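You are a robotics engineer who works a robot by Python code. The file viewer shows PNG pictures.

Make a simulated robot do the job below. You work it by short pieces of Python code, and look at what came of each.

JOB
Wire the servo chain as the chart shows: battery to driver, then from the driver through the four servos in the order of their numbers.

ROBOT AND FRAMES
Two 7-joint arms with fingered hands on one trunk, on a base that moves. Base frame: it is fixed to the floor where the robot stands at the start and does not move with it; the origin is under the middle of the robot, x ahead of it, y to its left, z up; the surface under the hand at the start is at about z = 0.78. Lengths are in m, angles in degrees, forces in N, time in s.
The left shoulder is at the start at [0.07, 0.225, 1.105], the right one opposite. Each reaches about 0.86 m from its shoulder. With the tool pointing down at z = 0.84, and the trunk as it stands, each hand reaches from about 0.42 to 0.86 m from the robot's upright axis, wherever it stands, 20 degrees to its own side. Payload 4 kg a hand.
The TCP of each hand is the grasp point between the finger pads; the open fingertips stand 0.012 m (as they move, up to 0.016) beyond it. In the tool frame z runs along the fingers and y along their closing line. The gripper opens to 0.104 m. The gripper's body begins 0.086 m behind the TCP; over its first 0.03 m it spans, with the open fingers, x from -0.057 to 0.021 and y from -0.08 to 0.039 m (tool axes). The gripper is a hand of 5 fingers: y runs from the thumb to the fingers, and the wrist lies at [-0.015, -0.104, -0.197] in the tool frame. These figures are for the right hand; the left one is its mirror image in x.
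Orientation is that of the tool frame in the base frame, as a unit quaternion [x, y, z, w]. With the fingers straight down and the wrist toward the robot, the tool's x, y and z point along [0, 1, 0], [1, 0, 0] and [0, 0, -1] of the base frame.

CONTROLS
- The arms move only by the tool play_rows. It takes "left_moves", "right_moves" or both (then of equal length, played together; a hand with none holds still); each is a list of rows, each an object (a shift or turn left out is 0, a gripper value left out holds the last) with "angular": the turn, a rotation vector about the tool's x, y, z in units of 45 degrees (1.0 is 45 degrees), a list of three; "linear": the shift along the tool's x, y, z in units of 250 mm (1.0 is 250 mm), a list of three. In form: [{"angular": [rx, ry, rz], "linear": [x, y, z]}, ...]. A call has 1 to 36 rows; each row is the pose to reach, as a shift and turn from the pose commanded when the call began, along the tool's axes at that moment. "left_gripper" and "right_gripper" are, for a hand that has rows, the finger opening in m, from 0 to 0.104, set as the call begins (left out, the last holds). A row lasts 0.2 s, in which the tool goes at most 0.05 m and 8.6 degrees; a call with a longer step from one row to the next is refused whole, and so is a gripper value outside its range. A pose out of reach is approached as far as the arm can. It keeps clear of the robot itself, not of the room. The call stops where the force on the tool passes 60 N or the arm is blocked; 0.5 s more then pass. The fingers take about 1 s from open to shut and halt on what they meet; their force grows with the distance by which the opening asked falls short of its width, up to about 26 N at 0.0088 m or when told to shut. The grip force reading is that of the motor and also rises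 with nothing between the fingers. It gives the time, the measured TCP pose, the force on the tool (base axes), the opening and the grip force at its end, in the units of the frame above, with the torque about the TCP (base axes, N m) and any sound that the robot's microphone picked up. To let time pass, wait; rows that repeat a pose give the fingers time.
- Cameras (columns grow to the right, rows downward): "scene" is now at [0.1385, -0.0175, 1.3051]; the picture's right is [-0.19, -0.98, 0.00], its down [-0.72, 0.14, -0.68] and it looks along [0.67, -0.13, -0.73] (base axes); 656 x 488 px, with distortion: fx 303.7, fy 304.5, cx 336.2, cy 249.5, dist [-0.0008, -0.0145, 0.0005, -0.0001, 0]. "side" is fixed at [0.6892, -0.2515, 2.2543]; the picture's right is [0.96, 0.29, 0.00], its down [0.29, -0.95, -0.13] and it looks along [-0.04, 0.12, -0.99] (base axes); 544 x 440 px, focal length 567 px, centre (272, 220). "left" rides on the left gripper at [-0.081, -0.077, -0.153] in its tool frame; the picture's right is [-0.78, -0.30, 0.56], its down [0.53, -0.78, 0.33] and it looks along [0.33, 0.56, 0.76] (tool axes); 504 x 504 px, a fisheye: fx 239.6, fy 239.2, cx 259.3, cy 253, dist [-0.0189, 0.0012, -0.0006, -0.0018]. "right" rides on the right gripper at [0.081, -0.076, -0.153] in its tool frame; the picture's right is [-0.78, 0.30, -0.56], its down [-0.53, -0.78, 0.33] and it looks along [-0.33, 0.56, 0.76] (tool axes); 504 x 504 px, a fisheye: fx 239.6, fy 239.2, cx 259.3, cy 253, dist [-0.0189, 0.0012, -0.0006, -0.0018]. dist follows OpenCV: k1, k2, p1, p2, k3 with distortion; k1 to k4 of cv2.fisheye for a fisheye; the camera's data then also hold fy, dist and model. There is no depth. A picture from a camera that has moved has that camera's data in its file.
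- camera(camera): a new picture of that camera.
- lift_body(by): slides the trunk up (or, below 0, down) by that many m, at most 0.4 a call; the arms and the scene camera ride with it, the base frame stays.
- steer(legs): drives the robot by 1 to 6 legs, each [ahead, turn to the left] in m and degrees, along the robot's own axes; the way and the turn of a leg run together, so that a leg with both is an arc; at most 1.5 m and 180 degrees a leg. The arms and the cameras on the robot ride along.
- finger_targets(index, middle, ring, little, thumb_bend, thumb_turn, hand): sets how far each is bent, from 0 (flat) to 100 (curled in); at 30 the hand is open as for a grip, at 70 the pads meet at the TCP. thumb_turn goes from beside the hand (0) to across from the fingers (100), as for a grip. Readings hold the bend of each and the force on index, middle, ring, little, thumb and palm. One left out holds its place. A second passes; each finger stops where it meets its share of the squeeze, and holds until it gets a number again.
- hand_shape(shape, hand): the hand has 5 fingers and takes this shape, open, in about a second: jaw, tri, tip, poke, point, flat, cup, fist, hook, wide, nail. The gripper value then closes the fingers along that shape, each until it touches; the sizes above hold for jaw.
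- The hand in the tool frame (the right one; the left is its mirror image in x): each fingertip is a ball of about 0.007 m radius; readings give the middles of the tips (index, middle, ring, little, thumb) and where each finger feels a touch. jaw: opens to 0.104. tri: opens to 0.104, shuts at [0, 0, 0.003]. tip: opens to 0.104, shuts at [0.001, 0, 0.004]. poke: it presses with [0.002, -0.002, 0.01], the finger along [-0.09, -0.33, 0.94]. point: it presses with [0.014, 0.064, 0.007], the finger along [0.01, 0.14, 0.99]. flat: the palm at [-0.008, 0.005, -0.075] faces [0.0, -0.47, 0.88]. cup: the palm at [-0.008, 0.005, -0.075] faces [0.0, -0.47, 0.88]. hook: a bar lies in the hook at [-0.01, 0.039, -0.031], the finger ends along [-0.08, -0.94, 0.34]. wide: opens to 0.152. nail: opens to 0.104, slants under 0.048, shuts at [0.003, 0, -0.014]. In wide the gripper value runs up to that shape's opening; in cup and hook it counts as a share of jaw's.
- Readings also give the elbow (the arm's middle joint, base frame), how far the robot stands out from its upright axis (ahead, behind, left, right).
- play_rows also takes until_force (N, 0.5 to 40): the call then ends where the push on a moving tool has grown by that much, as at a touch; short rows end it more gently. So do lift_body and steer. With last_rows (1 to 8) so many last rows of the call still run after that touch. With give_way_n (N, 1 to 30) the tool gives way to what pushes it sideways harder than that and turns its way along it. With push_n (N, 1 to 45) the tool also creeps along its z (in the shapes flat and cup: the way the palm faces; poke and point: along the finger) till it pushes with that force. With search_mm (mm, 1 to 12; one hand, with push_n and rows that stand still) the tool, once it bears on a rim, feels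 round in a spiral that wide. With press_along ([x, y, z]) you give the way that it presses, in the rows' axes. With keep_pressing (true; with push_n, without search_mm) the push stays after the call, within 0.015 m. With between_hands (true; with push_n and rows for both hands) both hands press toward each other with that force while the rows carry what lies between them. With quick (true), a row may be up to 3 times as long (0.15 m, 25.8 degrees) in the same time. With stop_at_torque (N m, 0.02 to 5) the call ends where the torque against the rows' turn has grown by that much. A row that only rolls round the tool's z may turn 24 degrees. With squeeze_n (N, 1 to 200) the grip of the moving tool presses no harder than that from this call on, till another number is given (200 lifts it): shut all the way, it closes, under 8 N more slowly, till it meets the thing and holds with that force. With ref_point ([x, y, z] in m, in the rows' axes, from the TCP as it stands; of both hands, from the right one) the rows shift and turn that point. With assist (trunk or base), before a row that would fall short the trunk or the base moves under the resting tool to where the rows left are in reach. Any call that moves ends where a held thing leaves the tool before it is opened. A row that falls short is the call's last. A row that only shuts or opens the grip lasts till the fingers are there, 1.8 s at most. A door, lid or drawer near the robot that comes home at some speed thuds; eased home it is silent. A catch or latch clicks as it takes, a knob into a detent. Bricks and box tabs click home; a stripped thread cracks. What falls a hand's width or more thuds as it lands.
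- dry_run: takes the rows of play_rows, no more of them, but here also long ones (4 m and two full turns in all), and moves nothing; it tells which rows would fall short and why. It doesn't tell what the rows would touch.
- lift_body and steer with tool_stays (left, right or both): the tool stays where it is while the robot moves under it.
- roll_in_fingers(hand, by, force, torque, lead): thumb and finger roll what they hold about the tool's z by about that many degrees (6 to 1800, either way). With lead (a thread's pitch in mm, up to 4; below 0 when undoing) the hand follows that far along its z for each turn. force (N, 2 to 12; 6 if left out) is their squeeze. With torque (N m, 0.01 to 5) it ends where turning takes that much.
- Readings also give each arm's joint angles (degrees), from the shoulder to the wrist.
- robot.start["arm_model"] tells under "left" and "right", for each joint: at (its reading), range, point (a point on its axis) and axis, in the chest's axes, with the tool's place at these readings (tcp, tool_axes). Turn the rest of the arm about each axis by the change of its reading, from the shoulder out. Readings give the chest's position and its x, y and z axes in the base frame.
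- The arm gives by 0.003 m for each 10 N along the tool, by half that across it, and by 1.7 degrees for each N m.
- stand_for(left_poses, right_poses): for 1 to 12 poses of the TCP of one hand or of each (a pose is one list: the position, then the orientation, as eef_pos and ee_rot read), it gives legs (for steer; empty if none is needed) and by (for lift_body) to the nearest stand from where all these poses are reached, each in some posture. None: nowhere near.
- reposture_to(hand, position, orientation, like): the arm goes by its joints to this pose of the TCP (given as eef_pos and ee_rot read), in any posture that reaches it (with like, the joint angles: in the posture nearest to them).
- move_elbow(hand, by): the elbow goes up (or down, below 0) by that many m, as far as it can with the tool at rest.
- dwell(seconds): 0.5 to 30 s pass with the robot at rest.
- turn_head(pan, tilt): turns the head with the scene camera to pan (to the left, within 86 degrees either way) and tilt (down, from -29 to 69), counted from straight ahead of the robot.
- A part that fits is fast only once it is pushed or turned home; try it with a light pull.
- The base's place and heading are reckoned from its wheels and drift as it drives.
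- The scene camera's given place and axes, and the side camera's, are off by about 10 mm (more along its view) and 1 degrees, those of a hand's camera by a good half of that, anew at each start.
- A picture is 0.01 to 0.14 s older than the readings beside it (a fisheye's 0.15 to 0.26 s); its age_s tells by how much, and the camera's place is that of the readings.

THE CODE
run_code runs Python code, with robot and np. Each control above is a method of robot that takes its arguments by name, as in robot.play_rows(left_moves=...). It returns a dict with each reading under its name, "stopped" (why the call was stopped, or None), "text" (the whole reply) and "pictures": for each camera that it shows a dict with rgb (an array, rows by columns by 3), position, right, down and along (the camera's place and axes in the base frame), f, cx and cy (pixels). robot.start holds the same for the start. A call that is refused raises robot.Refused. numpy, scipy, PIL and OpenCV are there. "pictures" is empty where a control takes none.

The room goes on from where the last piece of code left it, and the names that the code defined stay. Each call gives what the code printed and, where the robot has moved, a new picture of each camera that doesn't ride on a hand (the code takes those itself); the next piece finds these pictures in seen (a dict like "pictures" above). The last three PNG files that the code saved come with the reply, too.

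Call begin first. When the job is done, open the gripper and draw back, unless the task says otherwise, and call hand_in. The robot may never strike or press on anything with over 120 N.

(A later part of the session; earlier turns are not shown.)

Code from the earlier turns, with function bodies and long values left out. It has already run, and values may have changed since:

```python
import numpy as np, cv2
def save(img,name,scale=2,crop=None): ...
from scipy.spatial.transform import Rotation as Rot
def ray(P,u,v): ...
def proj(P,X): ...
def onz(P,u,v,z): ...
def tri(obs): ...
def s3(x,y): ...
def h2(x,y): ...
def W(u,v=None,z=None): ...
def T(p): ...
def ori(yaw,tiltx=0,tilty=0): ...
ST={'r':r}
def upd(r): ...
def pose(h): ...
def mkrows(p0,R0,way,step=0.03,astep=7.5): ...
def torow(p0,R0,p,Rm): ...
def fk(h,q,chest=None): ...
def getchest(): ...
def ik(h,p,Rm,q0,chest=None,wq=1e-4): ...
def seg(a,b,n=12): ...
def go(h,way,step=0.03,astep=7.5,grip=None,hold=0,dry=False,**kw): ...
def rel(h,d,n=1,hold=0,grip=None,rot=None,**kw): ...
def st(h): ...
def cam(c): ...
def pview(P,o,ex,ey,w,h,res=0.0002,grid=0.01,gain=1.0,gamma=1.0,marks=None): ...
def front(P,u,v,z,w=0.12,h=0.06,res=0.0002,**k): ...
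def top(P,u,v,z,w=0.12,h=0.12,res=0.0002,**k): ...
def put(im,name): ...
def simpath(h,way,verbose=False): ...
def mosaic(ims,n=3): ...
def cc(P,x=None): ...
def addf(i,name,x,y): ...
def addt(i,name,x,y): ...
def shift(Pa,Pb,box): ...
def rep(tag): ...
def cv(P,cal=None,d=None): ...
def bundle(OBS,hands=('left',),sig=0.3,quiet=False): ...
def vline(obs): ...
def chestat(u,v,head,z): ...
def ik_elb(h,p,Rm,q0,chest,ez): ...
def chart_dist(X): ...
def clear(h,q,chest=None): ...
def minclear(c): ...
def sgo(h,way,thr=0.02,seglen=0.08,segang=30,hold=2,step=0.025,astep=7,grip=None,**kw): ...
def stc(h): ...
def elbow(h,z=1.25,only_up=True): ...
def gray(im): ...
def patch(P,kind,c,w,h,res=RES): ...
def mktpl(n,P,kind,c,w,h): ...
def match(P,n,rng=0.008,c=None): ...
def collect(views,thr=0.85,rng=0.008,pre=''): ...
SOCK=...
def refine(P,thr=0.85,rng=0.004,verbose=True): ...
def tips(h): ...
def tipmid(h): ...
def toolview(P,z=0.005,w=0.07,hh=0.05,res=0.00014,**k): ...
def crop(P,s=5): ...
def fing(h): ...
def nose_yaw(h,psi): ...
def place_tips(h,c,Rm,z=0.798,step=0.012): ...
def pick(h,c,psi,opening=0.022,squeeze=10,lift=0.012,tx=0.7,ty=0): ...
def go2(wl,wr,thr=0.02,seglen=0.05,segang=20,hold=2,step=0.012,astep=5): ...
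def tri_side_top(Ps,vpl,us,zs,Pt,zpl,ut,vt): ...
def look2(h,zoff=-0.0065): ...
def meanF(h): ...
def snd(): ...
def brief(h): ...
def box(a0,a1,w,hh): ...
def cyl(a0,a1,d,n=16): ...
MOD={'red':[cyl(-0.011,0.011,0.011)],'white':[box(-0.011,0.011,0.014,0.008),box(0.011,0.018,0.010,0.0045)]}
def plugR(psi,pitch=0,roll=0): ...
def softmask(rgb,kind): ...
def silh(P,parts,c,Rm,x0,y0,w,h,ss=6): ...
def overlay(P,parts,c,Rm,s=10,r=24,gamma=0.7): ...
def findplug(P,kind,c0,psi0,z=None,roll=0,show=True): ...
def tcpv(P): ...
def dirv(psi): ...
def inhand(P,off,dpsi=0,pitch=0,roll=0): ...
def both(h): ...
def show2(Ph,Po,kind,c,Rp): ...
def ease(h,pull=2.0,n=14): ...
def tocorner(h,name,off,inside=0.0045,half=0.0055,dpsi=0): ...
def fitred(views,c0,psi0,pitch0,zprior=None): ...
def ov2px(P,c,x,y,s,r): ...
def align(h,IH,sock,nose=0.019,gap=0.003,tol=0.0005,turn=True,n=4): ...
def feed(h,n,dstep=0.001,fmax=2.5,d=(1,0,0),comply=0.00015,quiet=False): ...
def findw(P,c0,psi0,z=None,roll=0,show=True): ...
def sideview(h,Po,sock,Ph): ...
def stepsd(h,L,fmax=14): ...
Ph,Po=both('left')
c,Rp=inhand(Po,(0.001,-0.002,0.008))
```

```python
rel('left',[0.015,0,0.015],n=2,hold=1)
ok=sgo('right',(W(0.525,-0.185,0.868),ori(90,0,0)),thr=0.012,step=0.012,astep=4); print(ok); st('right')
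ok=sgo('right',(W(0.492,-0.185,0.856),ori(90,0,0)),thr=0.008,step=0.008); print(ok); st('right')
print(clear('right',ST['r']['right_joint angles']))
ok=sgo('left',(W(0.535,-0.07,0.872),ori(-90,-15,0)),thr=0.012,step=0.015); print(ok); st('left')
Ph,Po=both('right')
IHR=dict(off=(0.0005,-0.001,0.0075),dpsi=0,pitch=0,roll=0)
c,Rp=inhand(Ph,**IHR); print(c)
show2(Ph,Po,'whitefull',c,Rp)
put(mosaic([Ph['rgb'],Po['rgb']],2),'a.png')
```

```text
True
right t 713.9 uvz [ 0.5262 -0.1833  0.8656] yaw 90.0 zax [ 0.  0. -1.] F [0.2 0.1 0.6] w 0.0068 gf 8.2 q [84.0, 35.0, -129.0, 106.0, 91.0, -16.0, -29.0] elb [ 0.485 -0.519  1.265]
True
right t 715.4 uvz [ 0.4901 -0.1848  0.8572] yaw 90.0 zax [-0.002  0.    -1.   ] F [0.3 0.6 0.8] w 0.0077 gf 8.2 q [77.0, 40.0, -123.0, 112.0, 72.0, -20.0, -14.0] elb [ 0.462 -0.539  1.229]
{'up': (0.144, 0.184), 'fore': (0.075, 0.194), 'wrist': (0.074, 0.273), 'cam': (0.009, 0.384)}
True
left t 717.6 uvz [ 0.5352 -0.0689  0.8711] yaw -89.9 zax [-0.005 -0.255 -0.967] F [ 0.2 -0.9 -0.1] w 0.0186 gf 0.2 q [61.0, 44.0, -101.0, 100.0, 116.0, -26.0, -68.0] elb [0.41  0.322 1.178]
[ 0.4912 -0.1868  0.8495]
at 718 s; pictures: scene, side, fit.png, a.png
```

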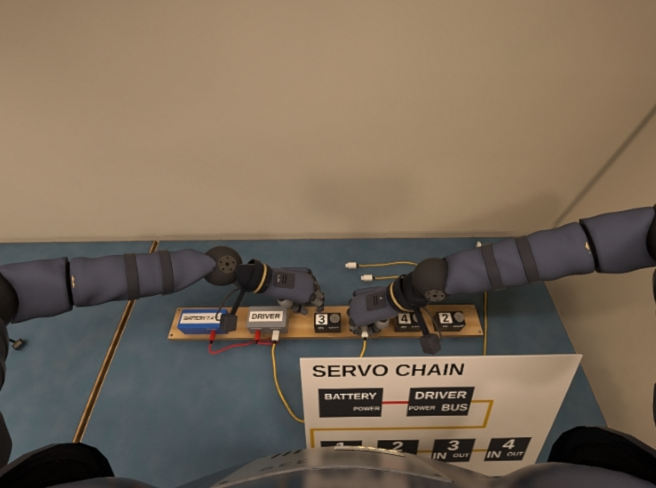

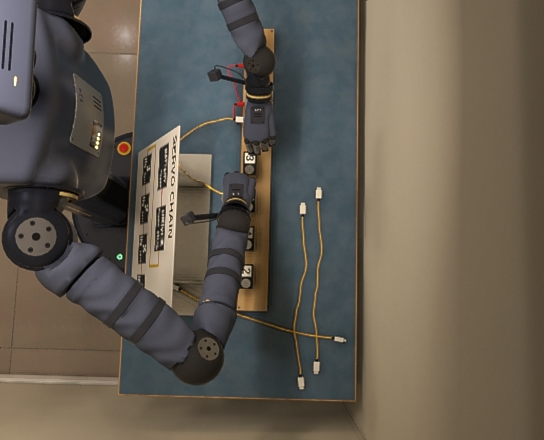

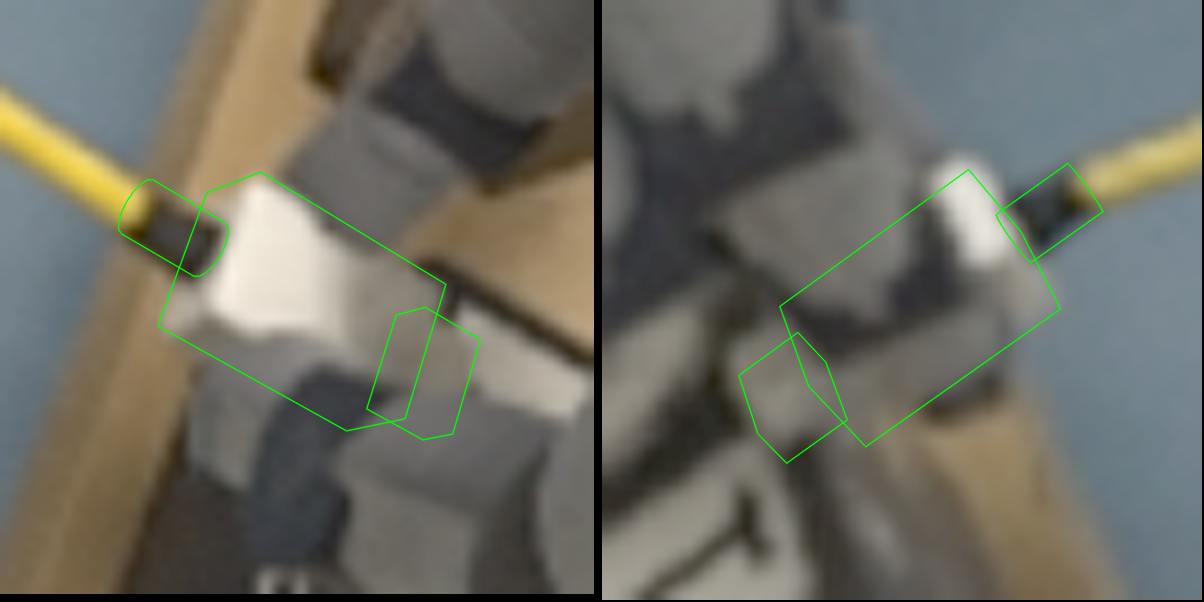

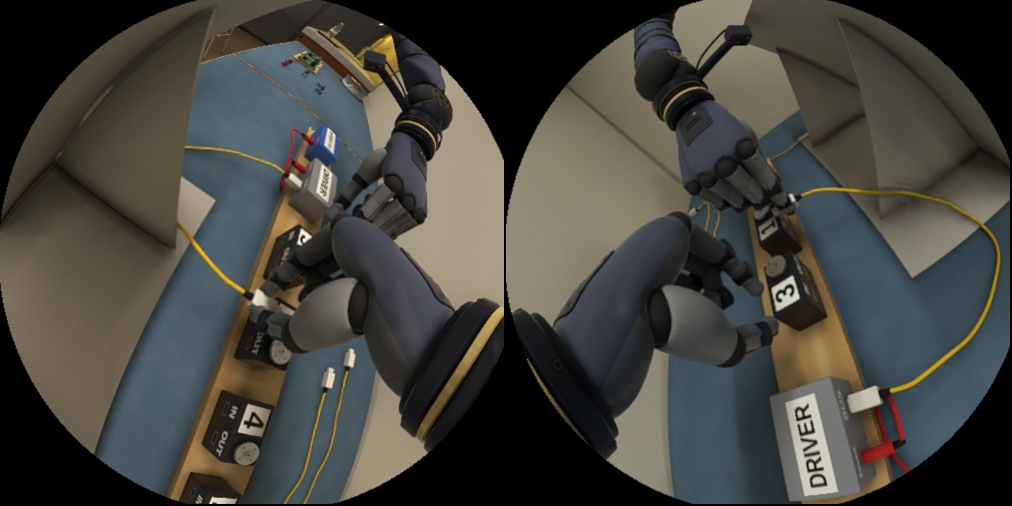

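```python
IHR=dict(off=(0.0005,-0.001,0.0072),dpsi=0,pitch=0,roll=0)
upd(robot.play_rows(right_moves=[{}]*3,right_gripper=0.0,squeeze_n=14)); brief('right')
r=rel('right',[-0.006,0,-0.009],n=3,hold=1,until_force=3); brief('right')
r=rel('right',[0,0.001,-0.021],n=6,hold=3,until_force=3); brief('right')
print(clear('right',ST['r']['right_joint angles']))
S=np.array(SOCK['1in']); print(S)
P=align('right',IHR,S,nose=0.018,gap=0.004)
Ph,Po=both('right')
c,Rp=inhand(Ph,**IHR); print(c)
show2(Ph,Po,'whitefull',c,Rp)
put(sideview('right',Po,S,Ph),'sv.png')
put(mosaic([front(Ph,0.5088,-0.195,0.82,0.08,0.05,0.00015,gamma=0.5),front(Po,0.5088,-0.195,0.82,0.08,0.05,0.00015,gamma=0.5)],2),'a.png')
```

```text
[ 0.4904 -0.1848  0.8573] F [ 0.11 -0.06  0.01] sep 19.8 tipz 4.5 2.4 ff [11.1, 0.0, 0.1, 0.0, 11.2, 0.0] touch [[5.8, 3.1, 4.2], [-1.3, -8.0, 2.8]] 
[ 0.4849 -0.1881  0.8495] F None sep 19.4 tipz 4.3 2.2 ff [13.8, 0.0, 0.0, 0.1, 13.9, 0.0] touch [[0.8, 3.1, 4.0], [-6.8, -8.0, 2.4]] 
[ 0.4838 -0.1849  0.8271] F [ 0.    0.2  -0.03] sep 16.9 tipz 3.1 -0.1 ff [14.2, 0.0, 0.0, 0.0, 14.3, 0.0] touch [[-0.8, 2.9, 3.4], [-10.1, -8.0, 1.0]] 
{'up': (0.125, 0.191), 'fore': (0.064, 0.201), 'wrist': (0.072, 0.278), 'cam': (0.02, 0.389)}
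[ 0.5088 -0.1848  0.818 ]
[ 0.4871 -0.1853  0.8248] F [-2.94  0.61  0.69] sep 15.1 tipz 3.6 0.0 ff [14.7, 0.0, 0.0, 0.1, 17.6, 0.0] touch [[-0.6, 4.0, 2.6], [-13.1, -8.2, 1.0]] 
nose [ 0.5042 -0.1842  0.819 ] err [ 0.6 -0.6 -1. ] turn [0. 0. 0.]
[ 0.4866 -0.1849  0.8179]
at 725 s; pictures: scene, side, fit.png, sv.png, a.png
```

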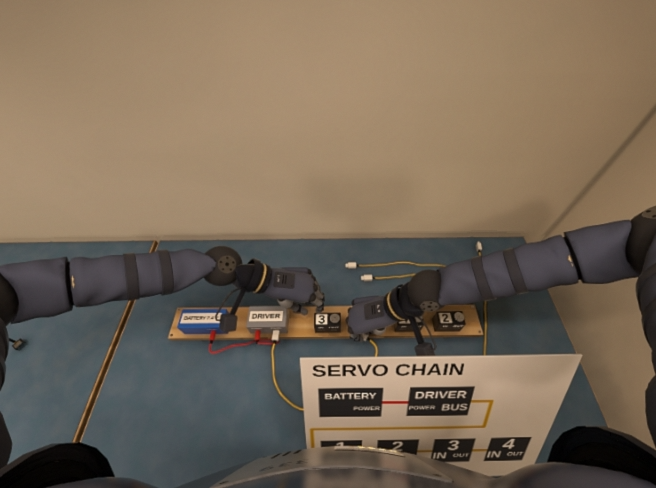

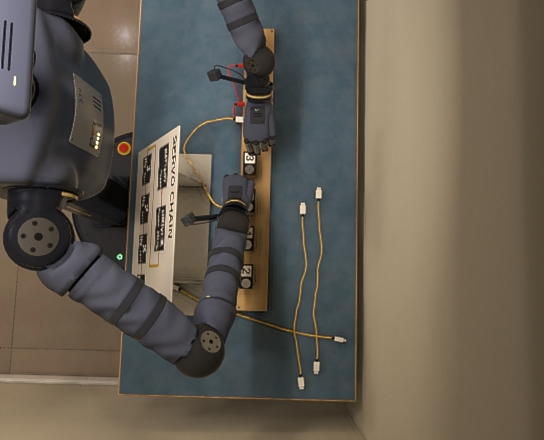

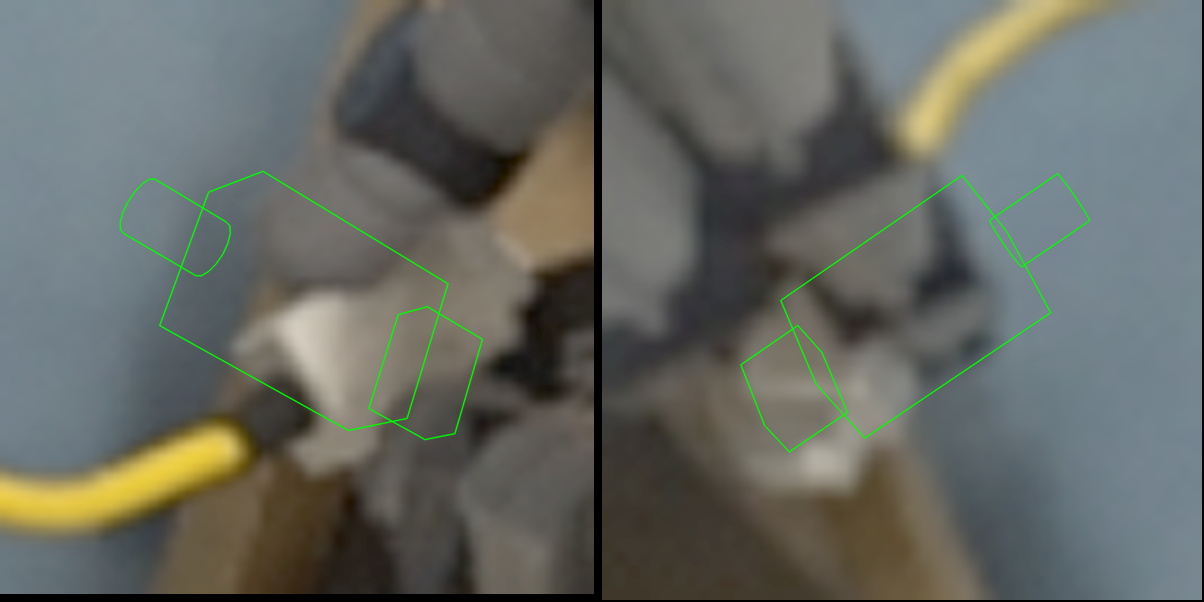

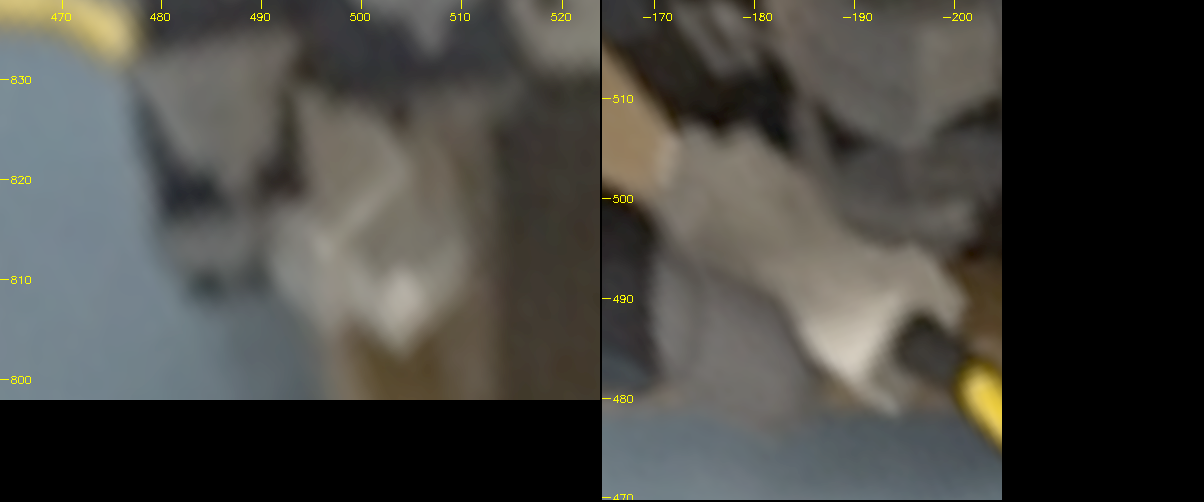

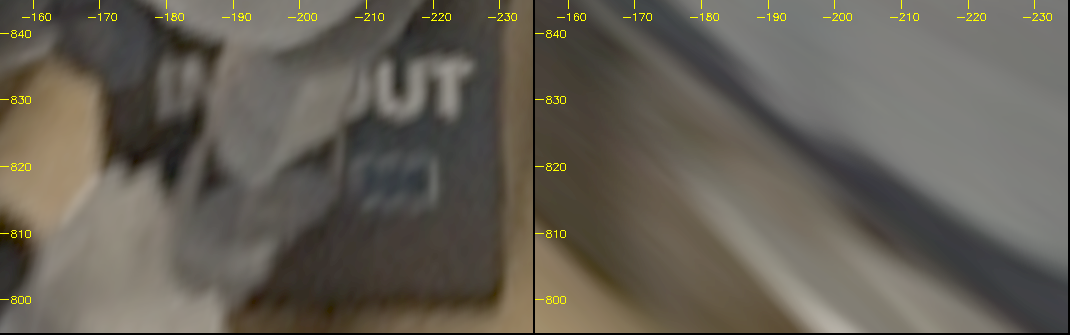

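```python
r=rel('right',[-0.004,0,0],n=2,hold=5,grip=0.0,squeeze_n=6); brief('right'); fing('right')
Ph,Po=both('right')
put(sideview('right',Po,S,Ph),'sv.png')
put(mosaic([crop(Ph,4),Po['rgb']],2),'a.png')
```

```text
[ 0.4837 -0.1852  0.8234] F [-0.01  0.12  0.18] sep 21.2 tipz 4.1 1.6 ff [7.1, 0.1, 0.1, 0.0, 7.0, 0.1] touch [[0.0, 4.4, 4.0], [-5.8, -8.0, 3.1]] 
  tips [0.0021, 0.0079, 0.0041] [-0.009, -0.0133, 0.0016] forces [7.1, 0.1, 0.1, 0.0, 7.0, 0.1] bend [68.0, 100.0, 100.0, 100.0, 66.0, 100.0] w 0.0049 gf 6.6 touch [[0.0, 0.0044, 0.004], None, None, None, [-0.0058, -0.008, 0.0031]]
at 727 s; pictures: scene, side, sv.png, a.png
```

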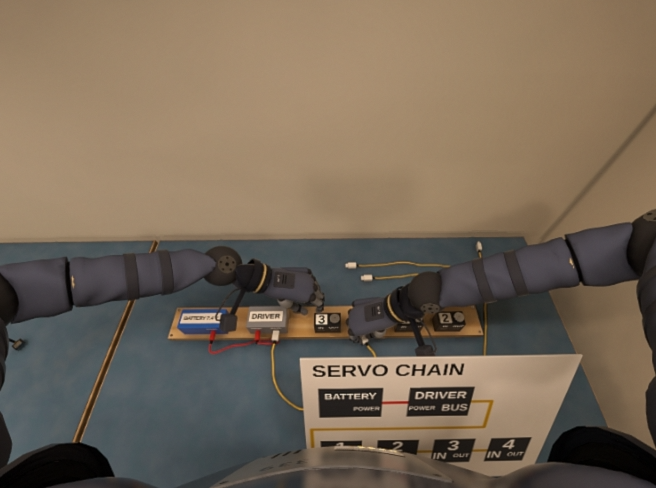

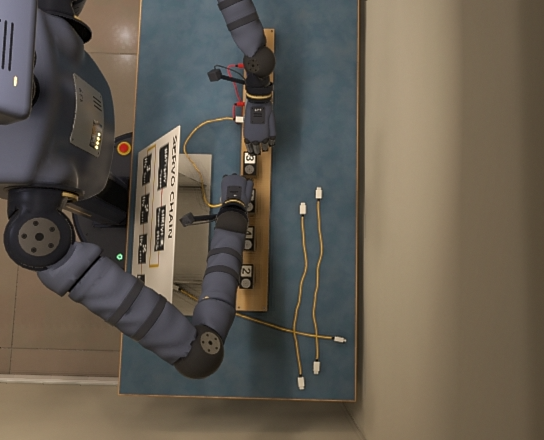

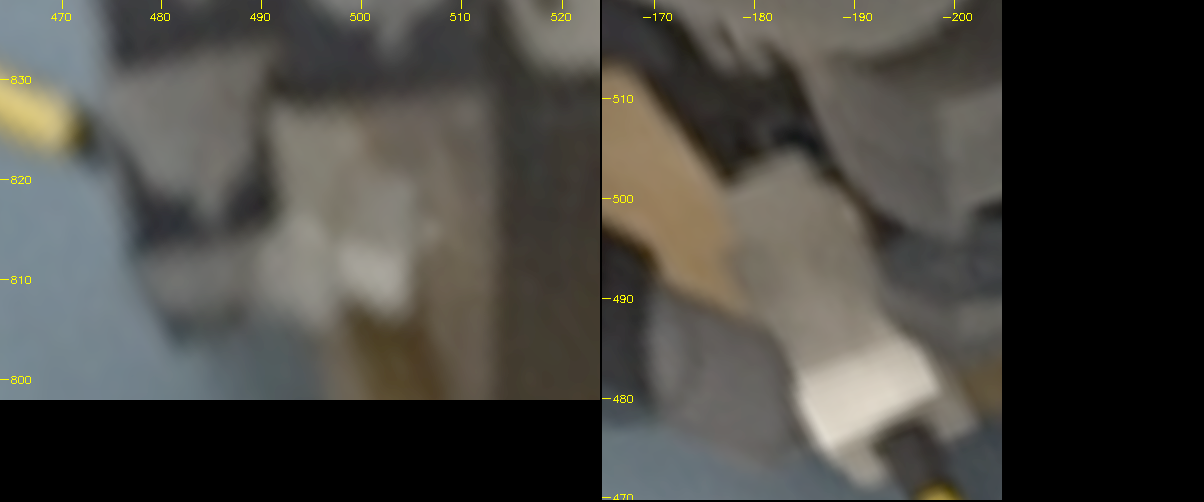

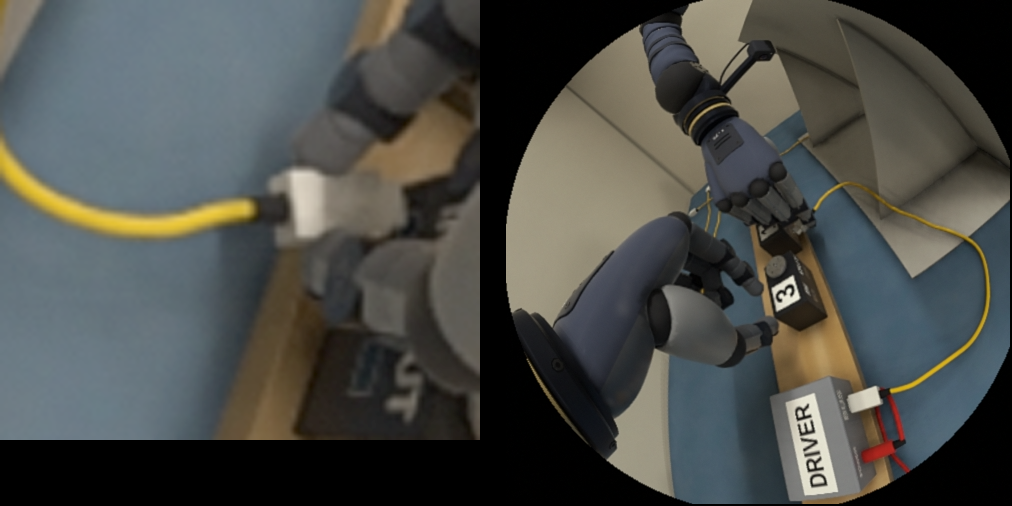

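```python
r=rel('right',[0,0,0],n=1,hold=5,grip=0.0,squeeze_n=3.5); brief('right'); fing('right')
Ph,Po=both('right')
put(sideview('right',Po,S,Ph),'sv.png')
IHR=dict(off=(0.003,-0.002,0.0075),dpsi=15,pitch=0,roll=0)
c,Rp=inhand(Ph,**IHR); print(c)
show2(Ph,Po,'whitefull',c,Rp)
```

```text
[ 0.4838 -0.1851  0.8234] F [ 0.24  0.06 -0.17] sep 23.5 tipz 3.4 1.9 ff [4.8, 0.0, 0.0, 0.0, 4.9, 0.0] touch [[-0.7, 4.1, 4.2], [-4.4, -8.7, 2.5]] 
  tips [0.0006, 0.0089, 0.0034] [-0.0045, -0.0146, 0.0019] forces [4.8, 0.0, 0.0, 0.0, 4.9, 0.0] bend [67.0, 98.0, 100.0, 100.0, 65.0, 100.0] w 0.0063 gf 3.3 touch [[-0.0007, 0.0041, 0.0042], None, None, None, [-0.0044, -0.0087, 0.0025]]
[ 0.4868 -0.1866  0.8161]
at 728 s; pictures: scene, side, sv.png, fit.png
```

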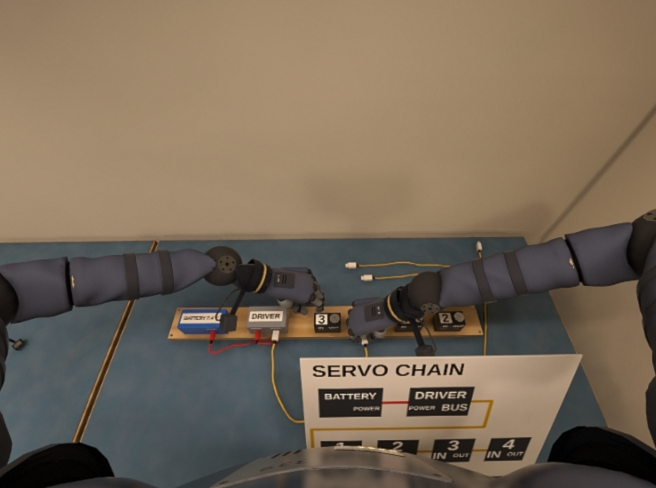

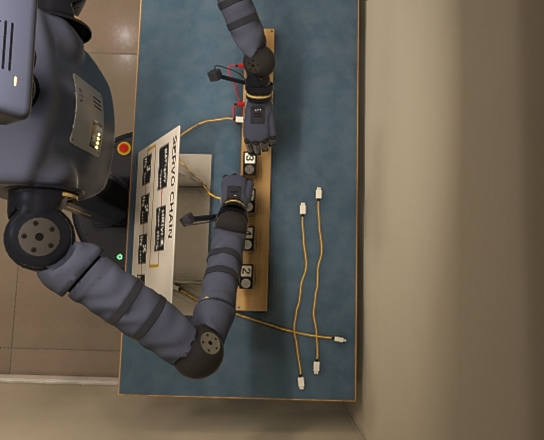

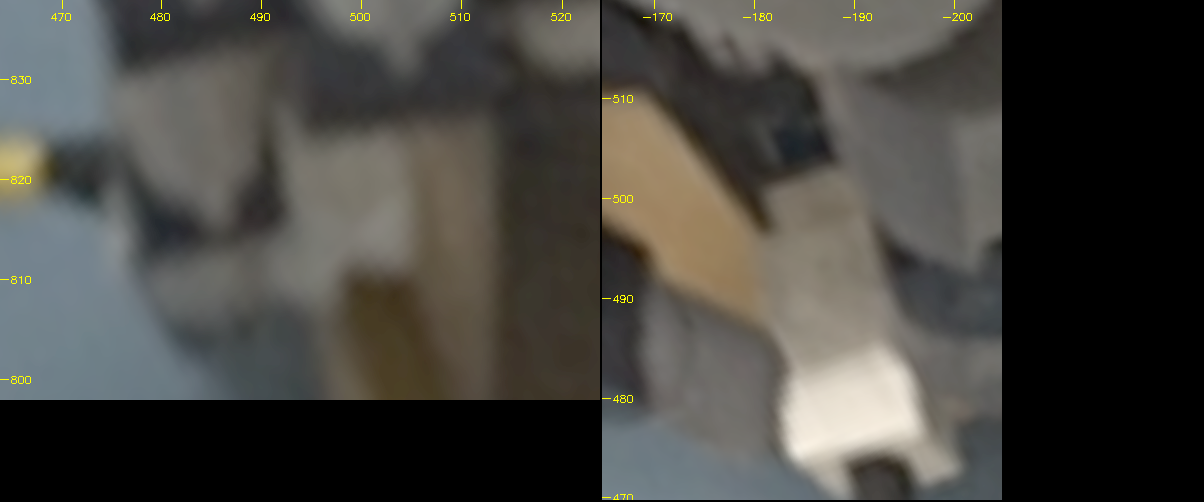

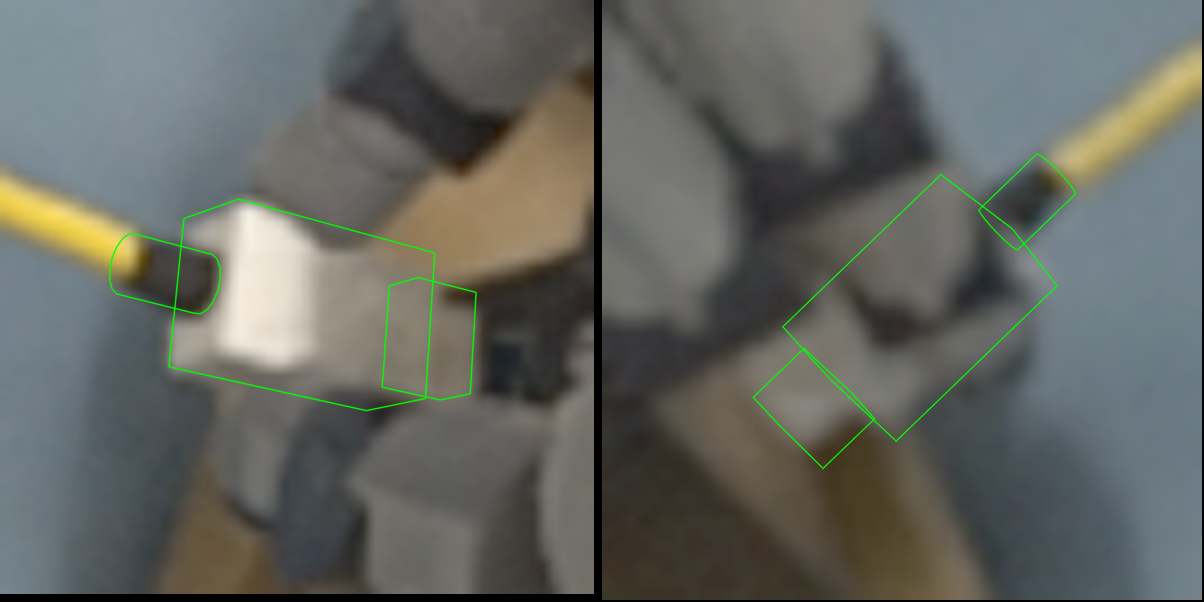

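```python
IHR=dict(off=(0.0026,-0.0024,0.0067),dpsi=14,pitch=3,roll=0)
c,Rp=inhand(Ph,**IHR); rv=np.degrees(Rot.from_matrix(Rp.T).as_rotvec()); print(rv)
p,Rm=pose('right'); R2=Rot.from_rotvec(W(np.radians(rv))).as_matrix()@Rm
q,ep,ea=ik('right',p+W(0.001,0.002,0),R2,ST['r']['right_joint angles']); cl=clear('right',q); print(cl)
if cl['cam'][0]>0.006:
    r=rel('right',[0,0.002,0],n=6,hold=3,rot=rv,until_force=3); brief('right')
    P=align('right',IHR,S,nose=0.018,gap=0.003)
    Ph,Po=both('right'); c,Rp=inhand(Ph,**IHR); print(c)
    show2(Ph,Po,'whitefull',c,Rp); put(sideview('right',Po,S,Ph),'sv.png'); st('right'); brief('right')
```

```text
[ -0.3245   2.992  -14.0248]
{'up': (0.09, 0.172), 'fore': (0.041, 0.182), 'wrist': (0.058, 0.277), 'cam': (0.014, 0.396)}
[ 0.4823 -0.1819  0.8246] F [ 0.36 -0.13 -0.04] sep 23.9 tipz 3.4 3.1 ff [4.6, 0.1, 0.0, 0.1, 4.7, 0.0] touch [[0.9, 4.2, 4.0], [-4.4, -9.4, 2.7]] 
nose [ 0.5058 -0.1852  0.8179] err [0.  0.4 0.1] turn [-0.  0. -0.]
[ 0.4878 -0.1853  0.8178]
right t 731.9 uvz [ 0.4868 -0.1813  0.8257] yaw 76.2 zax [-0.051  0.003 -0.999] F [0.4 0.1 0.2] w 0.0055 gf 3.8 q [61.0, 43.0, -110.0, 110.0, 51.0, -26.0, 7.0] elb [ 0.429 -0.55   1.175]
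[ 0.4868 -0.1813  0.8257] F [ 0.02  0.33 -0.34] sep 23.9 tipz 3.4 3.1 ff [4.8, 0.1, 0.0, 0.0, 4.7, 0.0] touch [[0.9, 4.1, 3.6], [-3.2, -9.0, 2.9]]
at 732 s; pictures: scene, side, fit.png, sv.png
```

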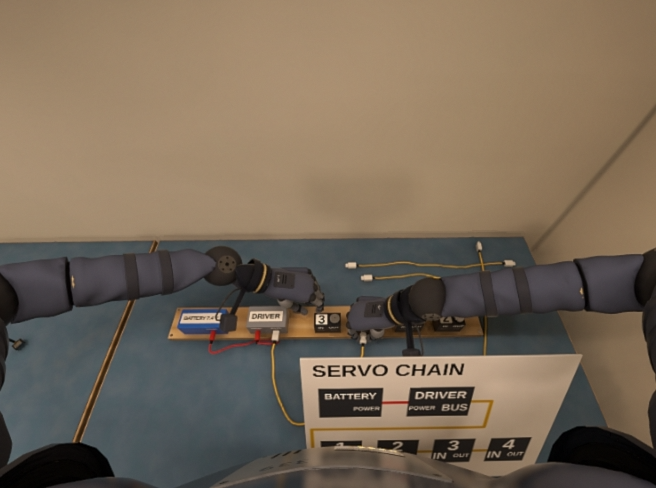

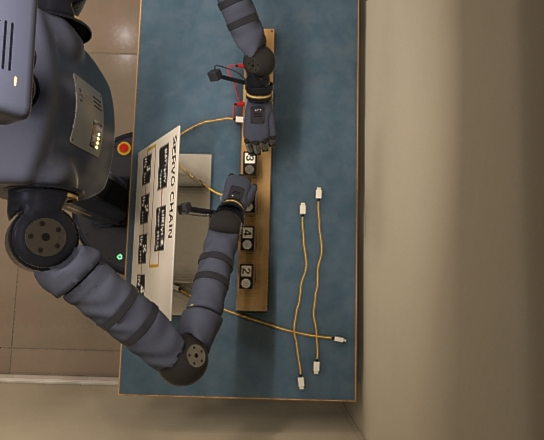

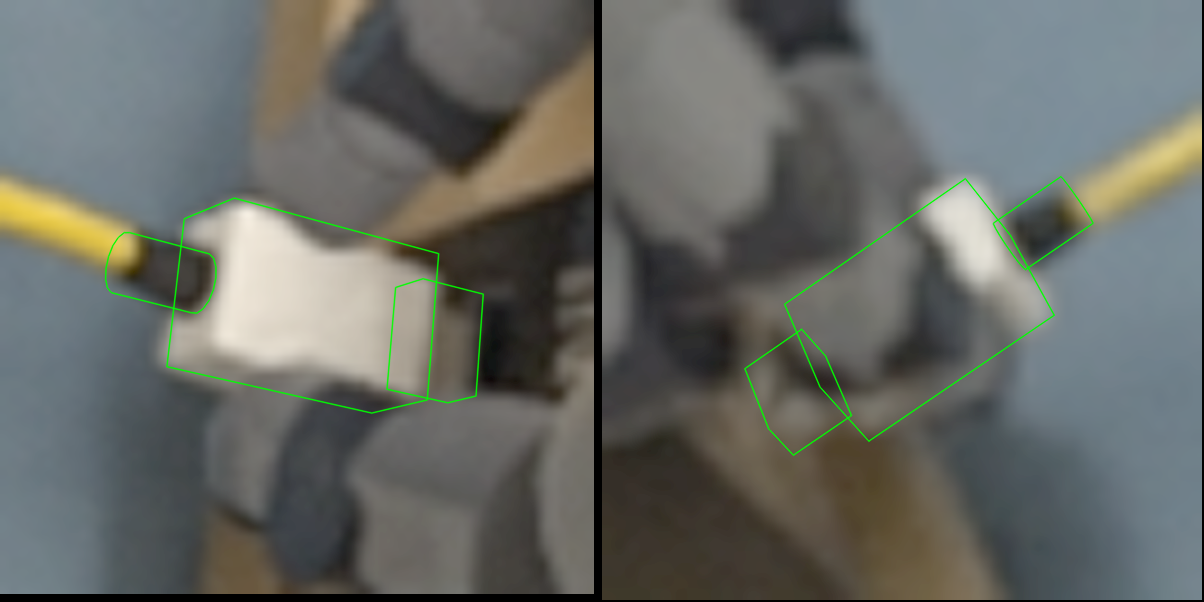

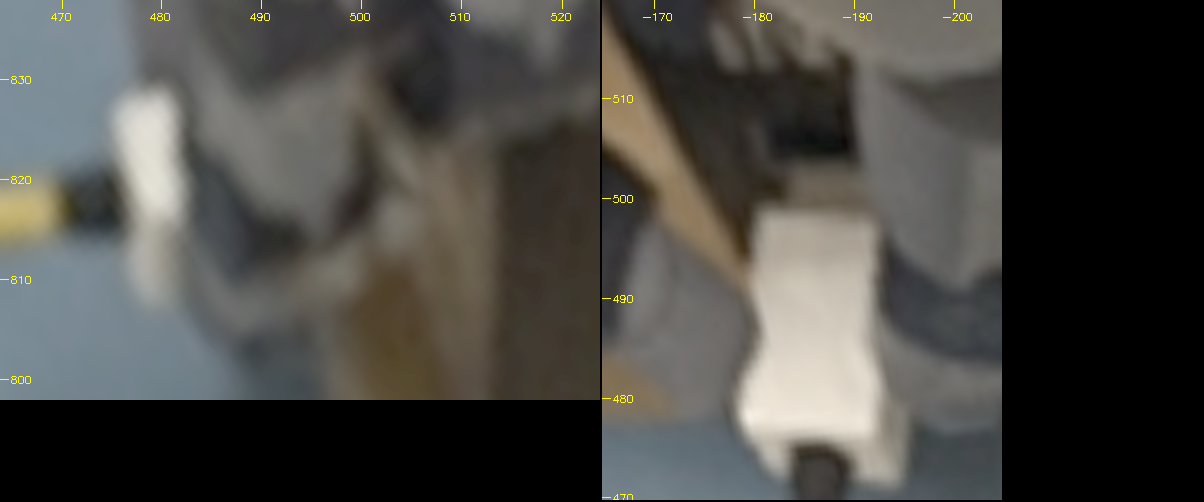

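```python
sn=stepsd('right',[(1,0.4,-0.3)]+[(1,0,0)]*9,fmax=2.5)
Ph,Po=both('right'); c,Rp=inhand(Ph,**IHR); print(c, c+0.018*Rp[:,0])
show2(Ph,Po,'whitefull',c,Rp); put(sideview('right',Po,S,Ph),'sv.png'); brief('right')
```

```text
(1, 0.4, -0.3) [ 0.4863 -0.1814  0.8255] [-0.03 -0.27 -0.2 ] [4.8, 0.0, 0.1, 0.0, 4.8, 0.0] 
(1, 0, 0) [ 0.4874 -0.1819  0.8245] [-0.4  -0.4  -0.08] [4.9, 0.2, 0.1, 0.1, 4.7, 0.0] 
(1, 0, 0) [ 0.49   -0.1819  0.8251] [-0.14 -0.33  0.07] [4.7, 0.1, 0.0, 0.0, 4.8, 0.0] 
(1, 0, 0) [ 0.4906 -0.1817  0.825 ] [-1.05  0.23  0.39] [4.9, 0.0, 0.0, 0.1, 4.9, 0.1] 
(1, 0, 0) [ 0.4915 -0.1819  0.8266] [-1.86  0.31  0.2 ] [5.1, 0.0, 0.1, 0.0, 4.8, 0.1] 
(1, 0, 0) [ 0.4916 -0.1815  0.8264] [-2.91  1.11  0.35] [5.2, 0.0, 0.1, 0.0, 5.1, 0.1] 
[ 0.4929 -0.1847  0.8188] [ 0.5109 -0.1847  0.8188]
[ 0.4916 -0.1815  0.8264] F [-2.91  1.11  0.35] sep 23.1 tipz 3.4 3.3 ff [5.2, 0.0, 0.1, 0.0, 5.1, 0.1] touch [[0.5, 3.9, 3.7], [-1.9, -10.6, 3.6]]
at 737 s; pictures: scene, side, fit.png, sv.png
```

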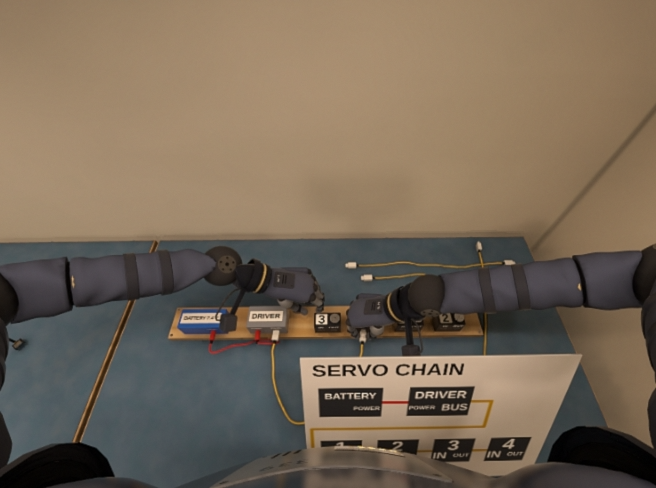

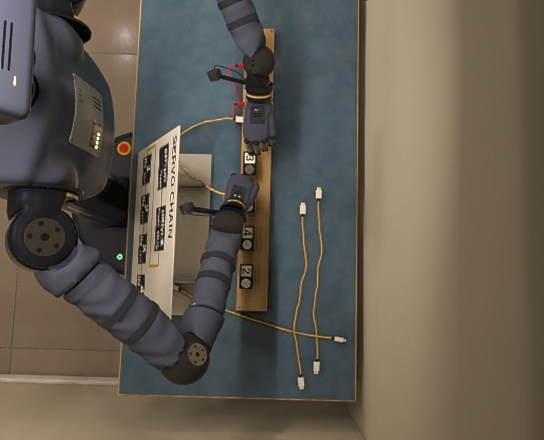

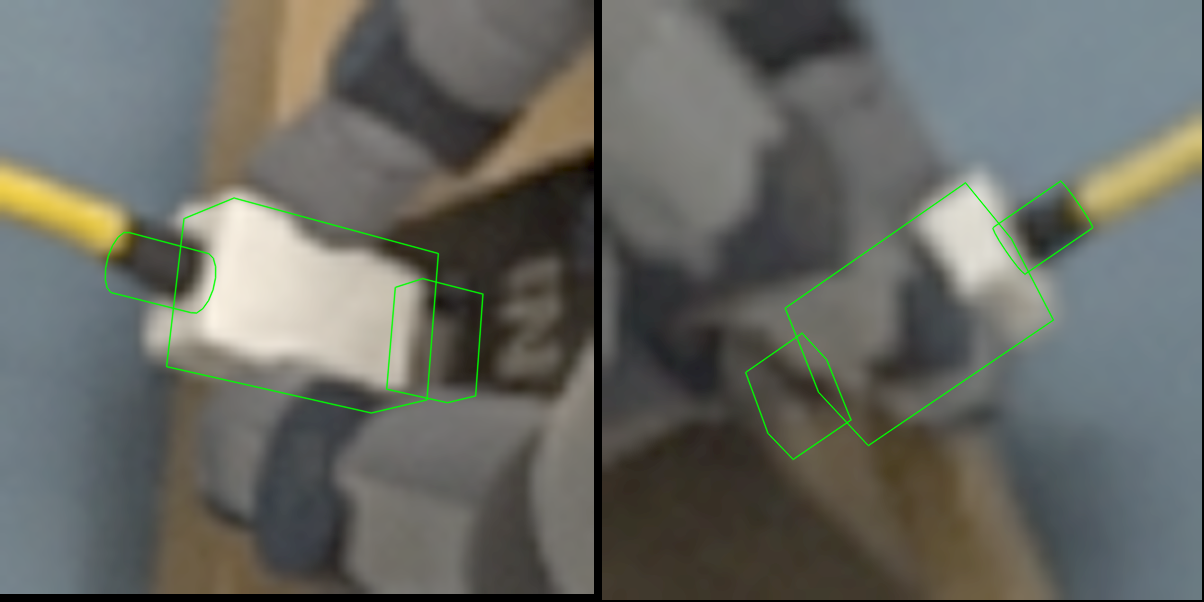

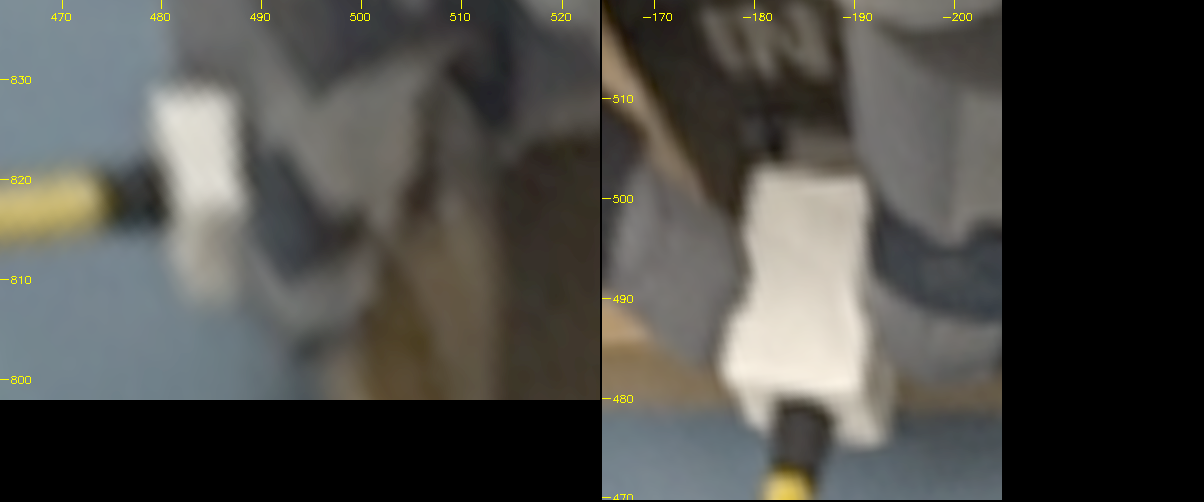

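```python
r=rel('right',[-0.0035,0,0],n=1,hold=2); 
r=rel('right',[0,0,-0.0005],n=2,hold=2,rot=[0,3,0]); brief('right')
sn=stepsd('right',[(1,0,0)]*9,fmax=2.5)
Ph,Po=both('right'); c,Rp=inhand(Ph,**IHR); print(c, c+0.018*Rp[:,0])
show2(Ph,Po,'whitefull',c,Rp); put(sideview('right',Po,S,Ph),'sv.png'); brief('right')
```

```text
[ 0.4891 -0.1817  0.825 ] F [-0.53  0.12 -0.1 ] sep 23.9 tipz 3.4 2.4 ff [4.8, 0.0, 0.0, 0.0, 5.0, 0.0] touch [[1.5, 4.4, 4.1], [-3.0, -10.2, 3.0]] 
(1, 0, 0) [ 0.4907 -0.1832  0.8236] [-1.39 -0.05  0.48] [4.7, 0.1, 0.0, 0.1, 5.0, 0.1] 
(1, 0, 0) [ 0.4919 -0.1822  0.826 ] [-2.13 -0.02  0.57] [4.9, 0.1, 0.1, 0.0, 5.0, 0.1] 
(1, 0, 0) [ 0.4909 -0.1833  0.824 ] [-3.14  0.22  0.86] [5.0, 0.0, 0.0, 0.0, 5.2, 0.1] 
[ 0.4921 -0.1854  0.8173] [ 0.5101 -0.1854  0.8165]
[ 0.4909 -0.1833  0.824 ] F [-3.14  0.22  0.86] sep 25.0 tipz 3.4 3.3 ff [5.0, 0.0, 0.0, 0.0, 5.2, 0.1] touch [[0.6, 4.2, 4.4], [-1.3, -9.8, 2.5]]
at 742 s; pictures: scene, side, fit.png, sv.png
```

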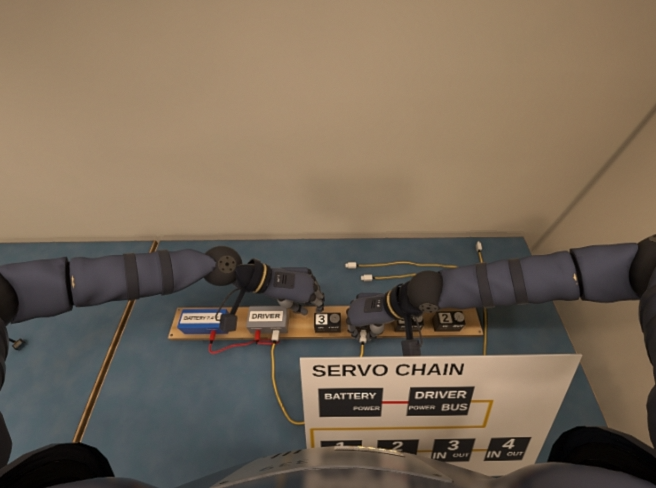

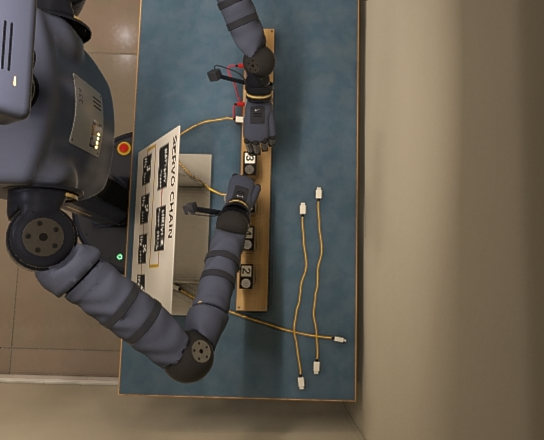

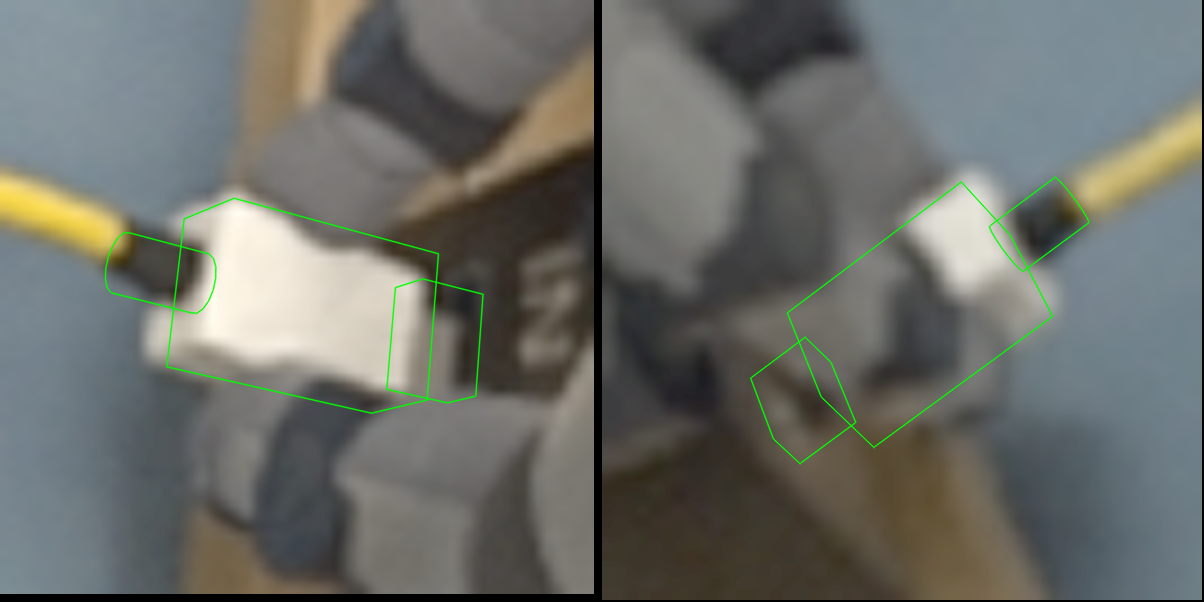

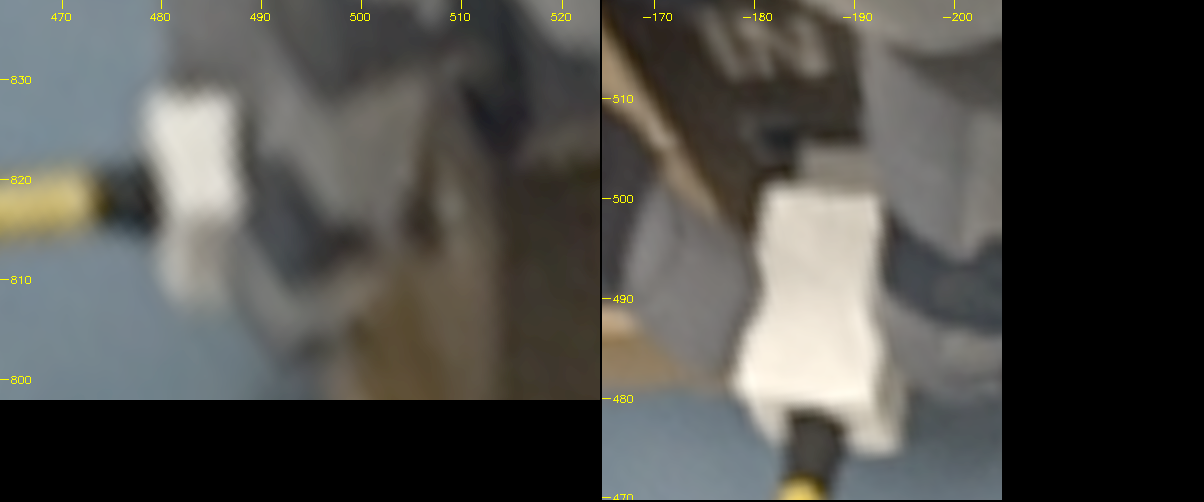

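```python
r=rel('right',[-0.005,0,0],n=2,hold=2); 
r=rel('right',[0,0.0015,0.0012],n=2,hold=3,rot=[0,0,3]); brief('right')
def closeup(h,S,name='cu.png',Ph=None):
    if Ph is None: Ph=refine(cam(h),verbose=False)
    a=front(Ph,S[0],S[1],S[2],0.04,0.04,0.00007,gamma=0.45)
    n=a.shape[0]; c0=n//2; k=1/0.07
    cv2.rectangle(a,(int(c0-5.5*k),int(c0-2.5*k)),(int(c0+5.5*k),int(c0+2.5*k)),(0,255,0),1)
    b=top(Ph,S[0]-0.014,S[1],S[2]+0.0045,0.04,0.04,0.00007,gamma=0.6)
    put(mosaic([a,b],2),name); return Ph
Ph=closeup('right',S); c,Rp=inhand(Ph,**IHR); print(c, c+0.018*Rp[:,0])
```

```text
[ 0.4866 -0.1798  0.8262] F [-0.08  0.41 -0.01] sep 23.0 tipz 3.4 3.4 ff [4.9, 0.1, 0.1, 0.1, 4.9, 0.0] touch [[1.2, 4.2, 4.1], [-2.6, -10.2, 3.1]] 
[ 0.4886 -0.1835  0.8188] [ 0.5066 -0.1826  0.8178]
at 744 s; pictures: scene, side, cu.png
```

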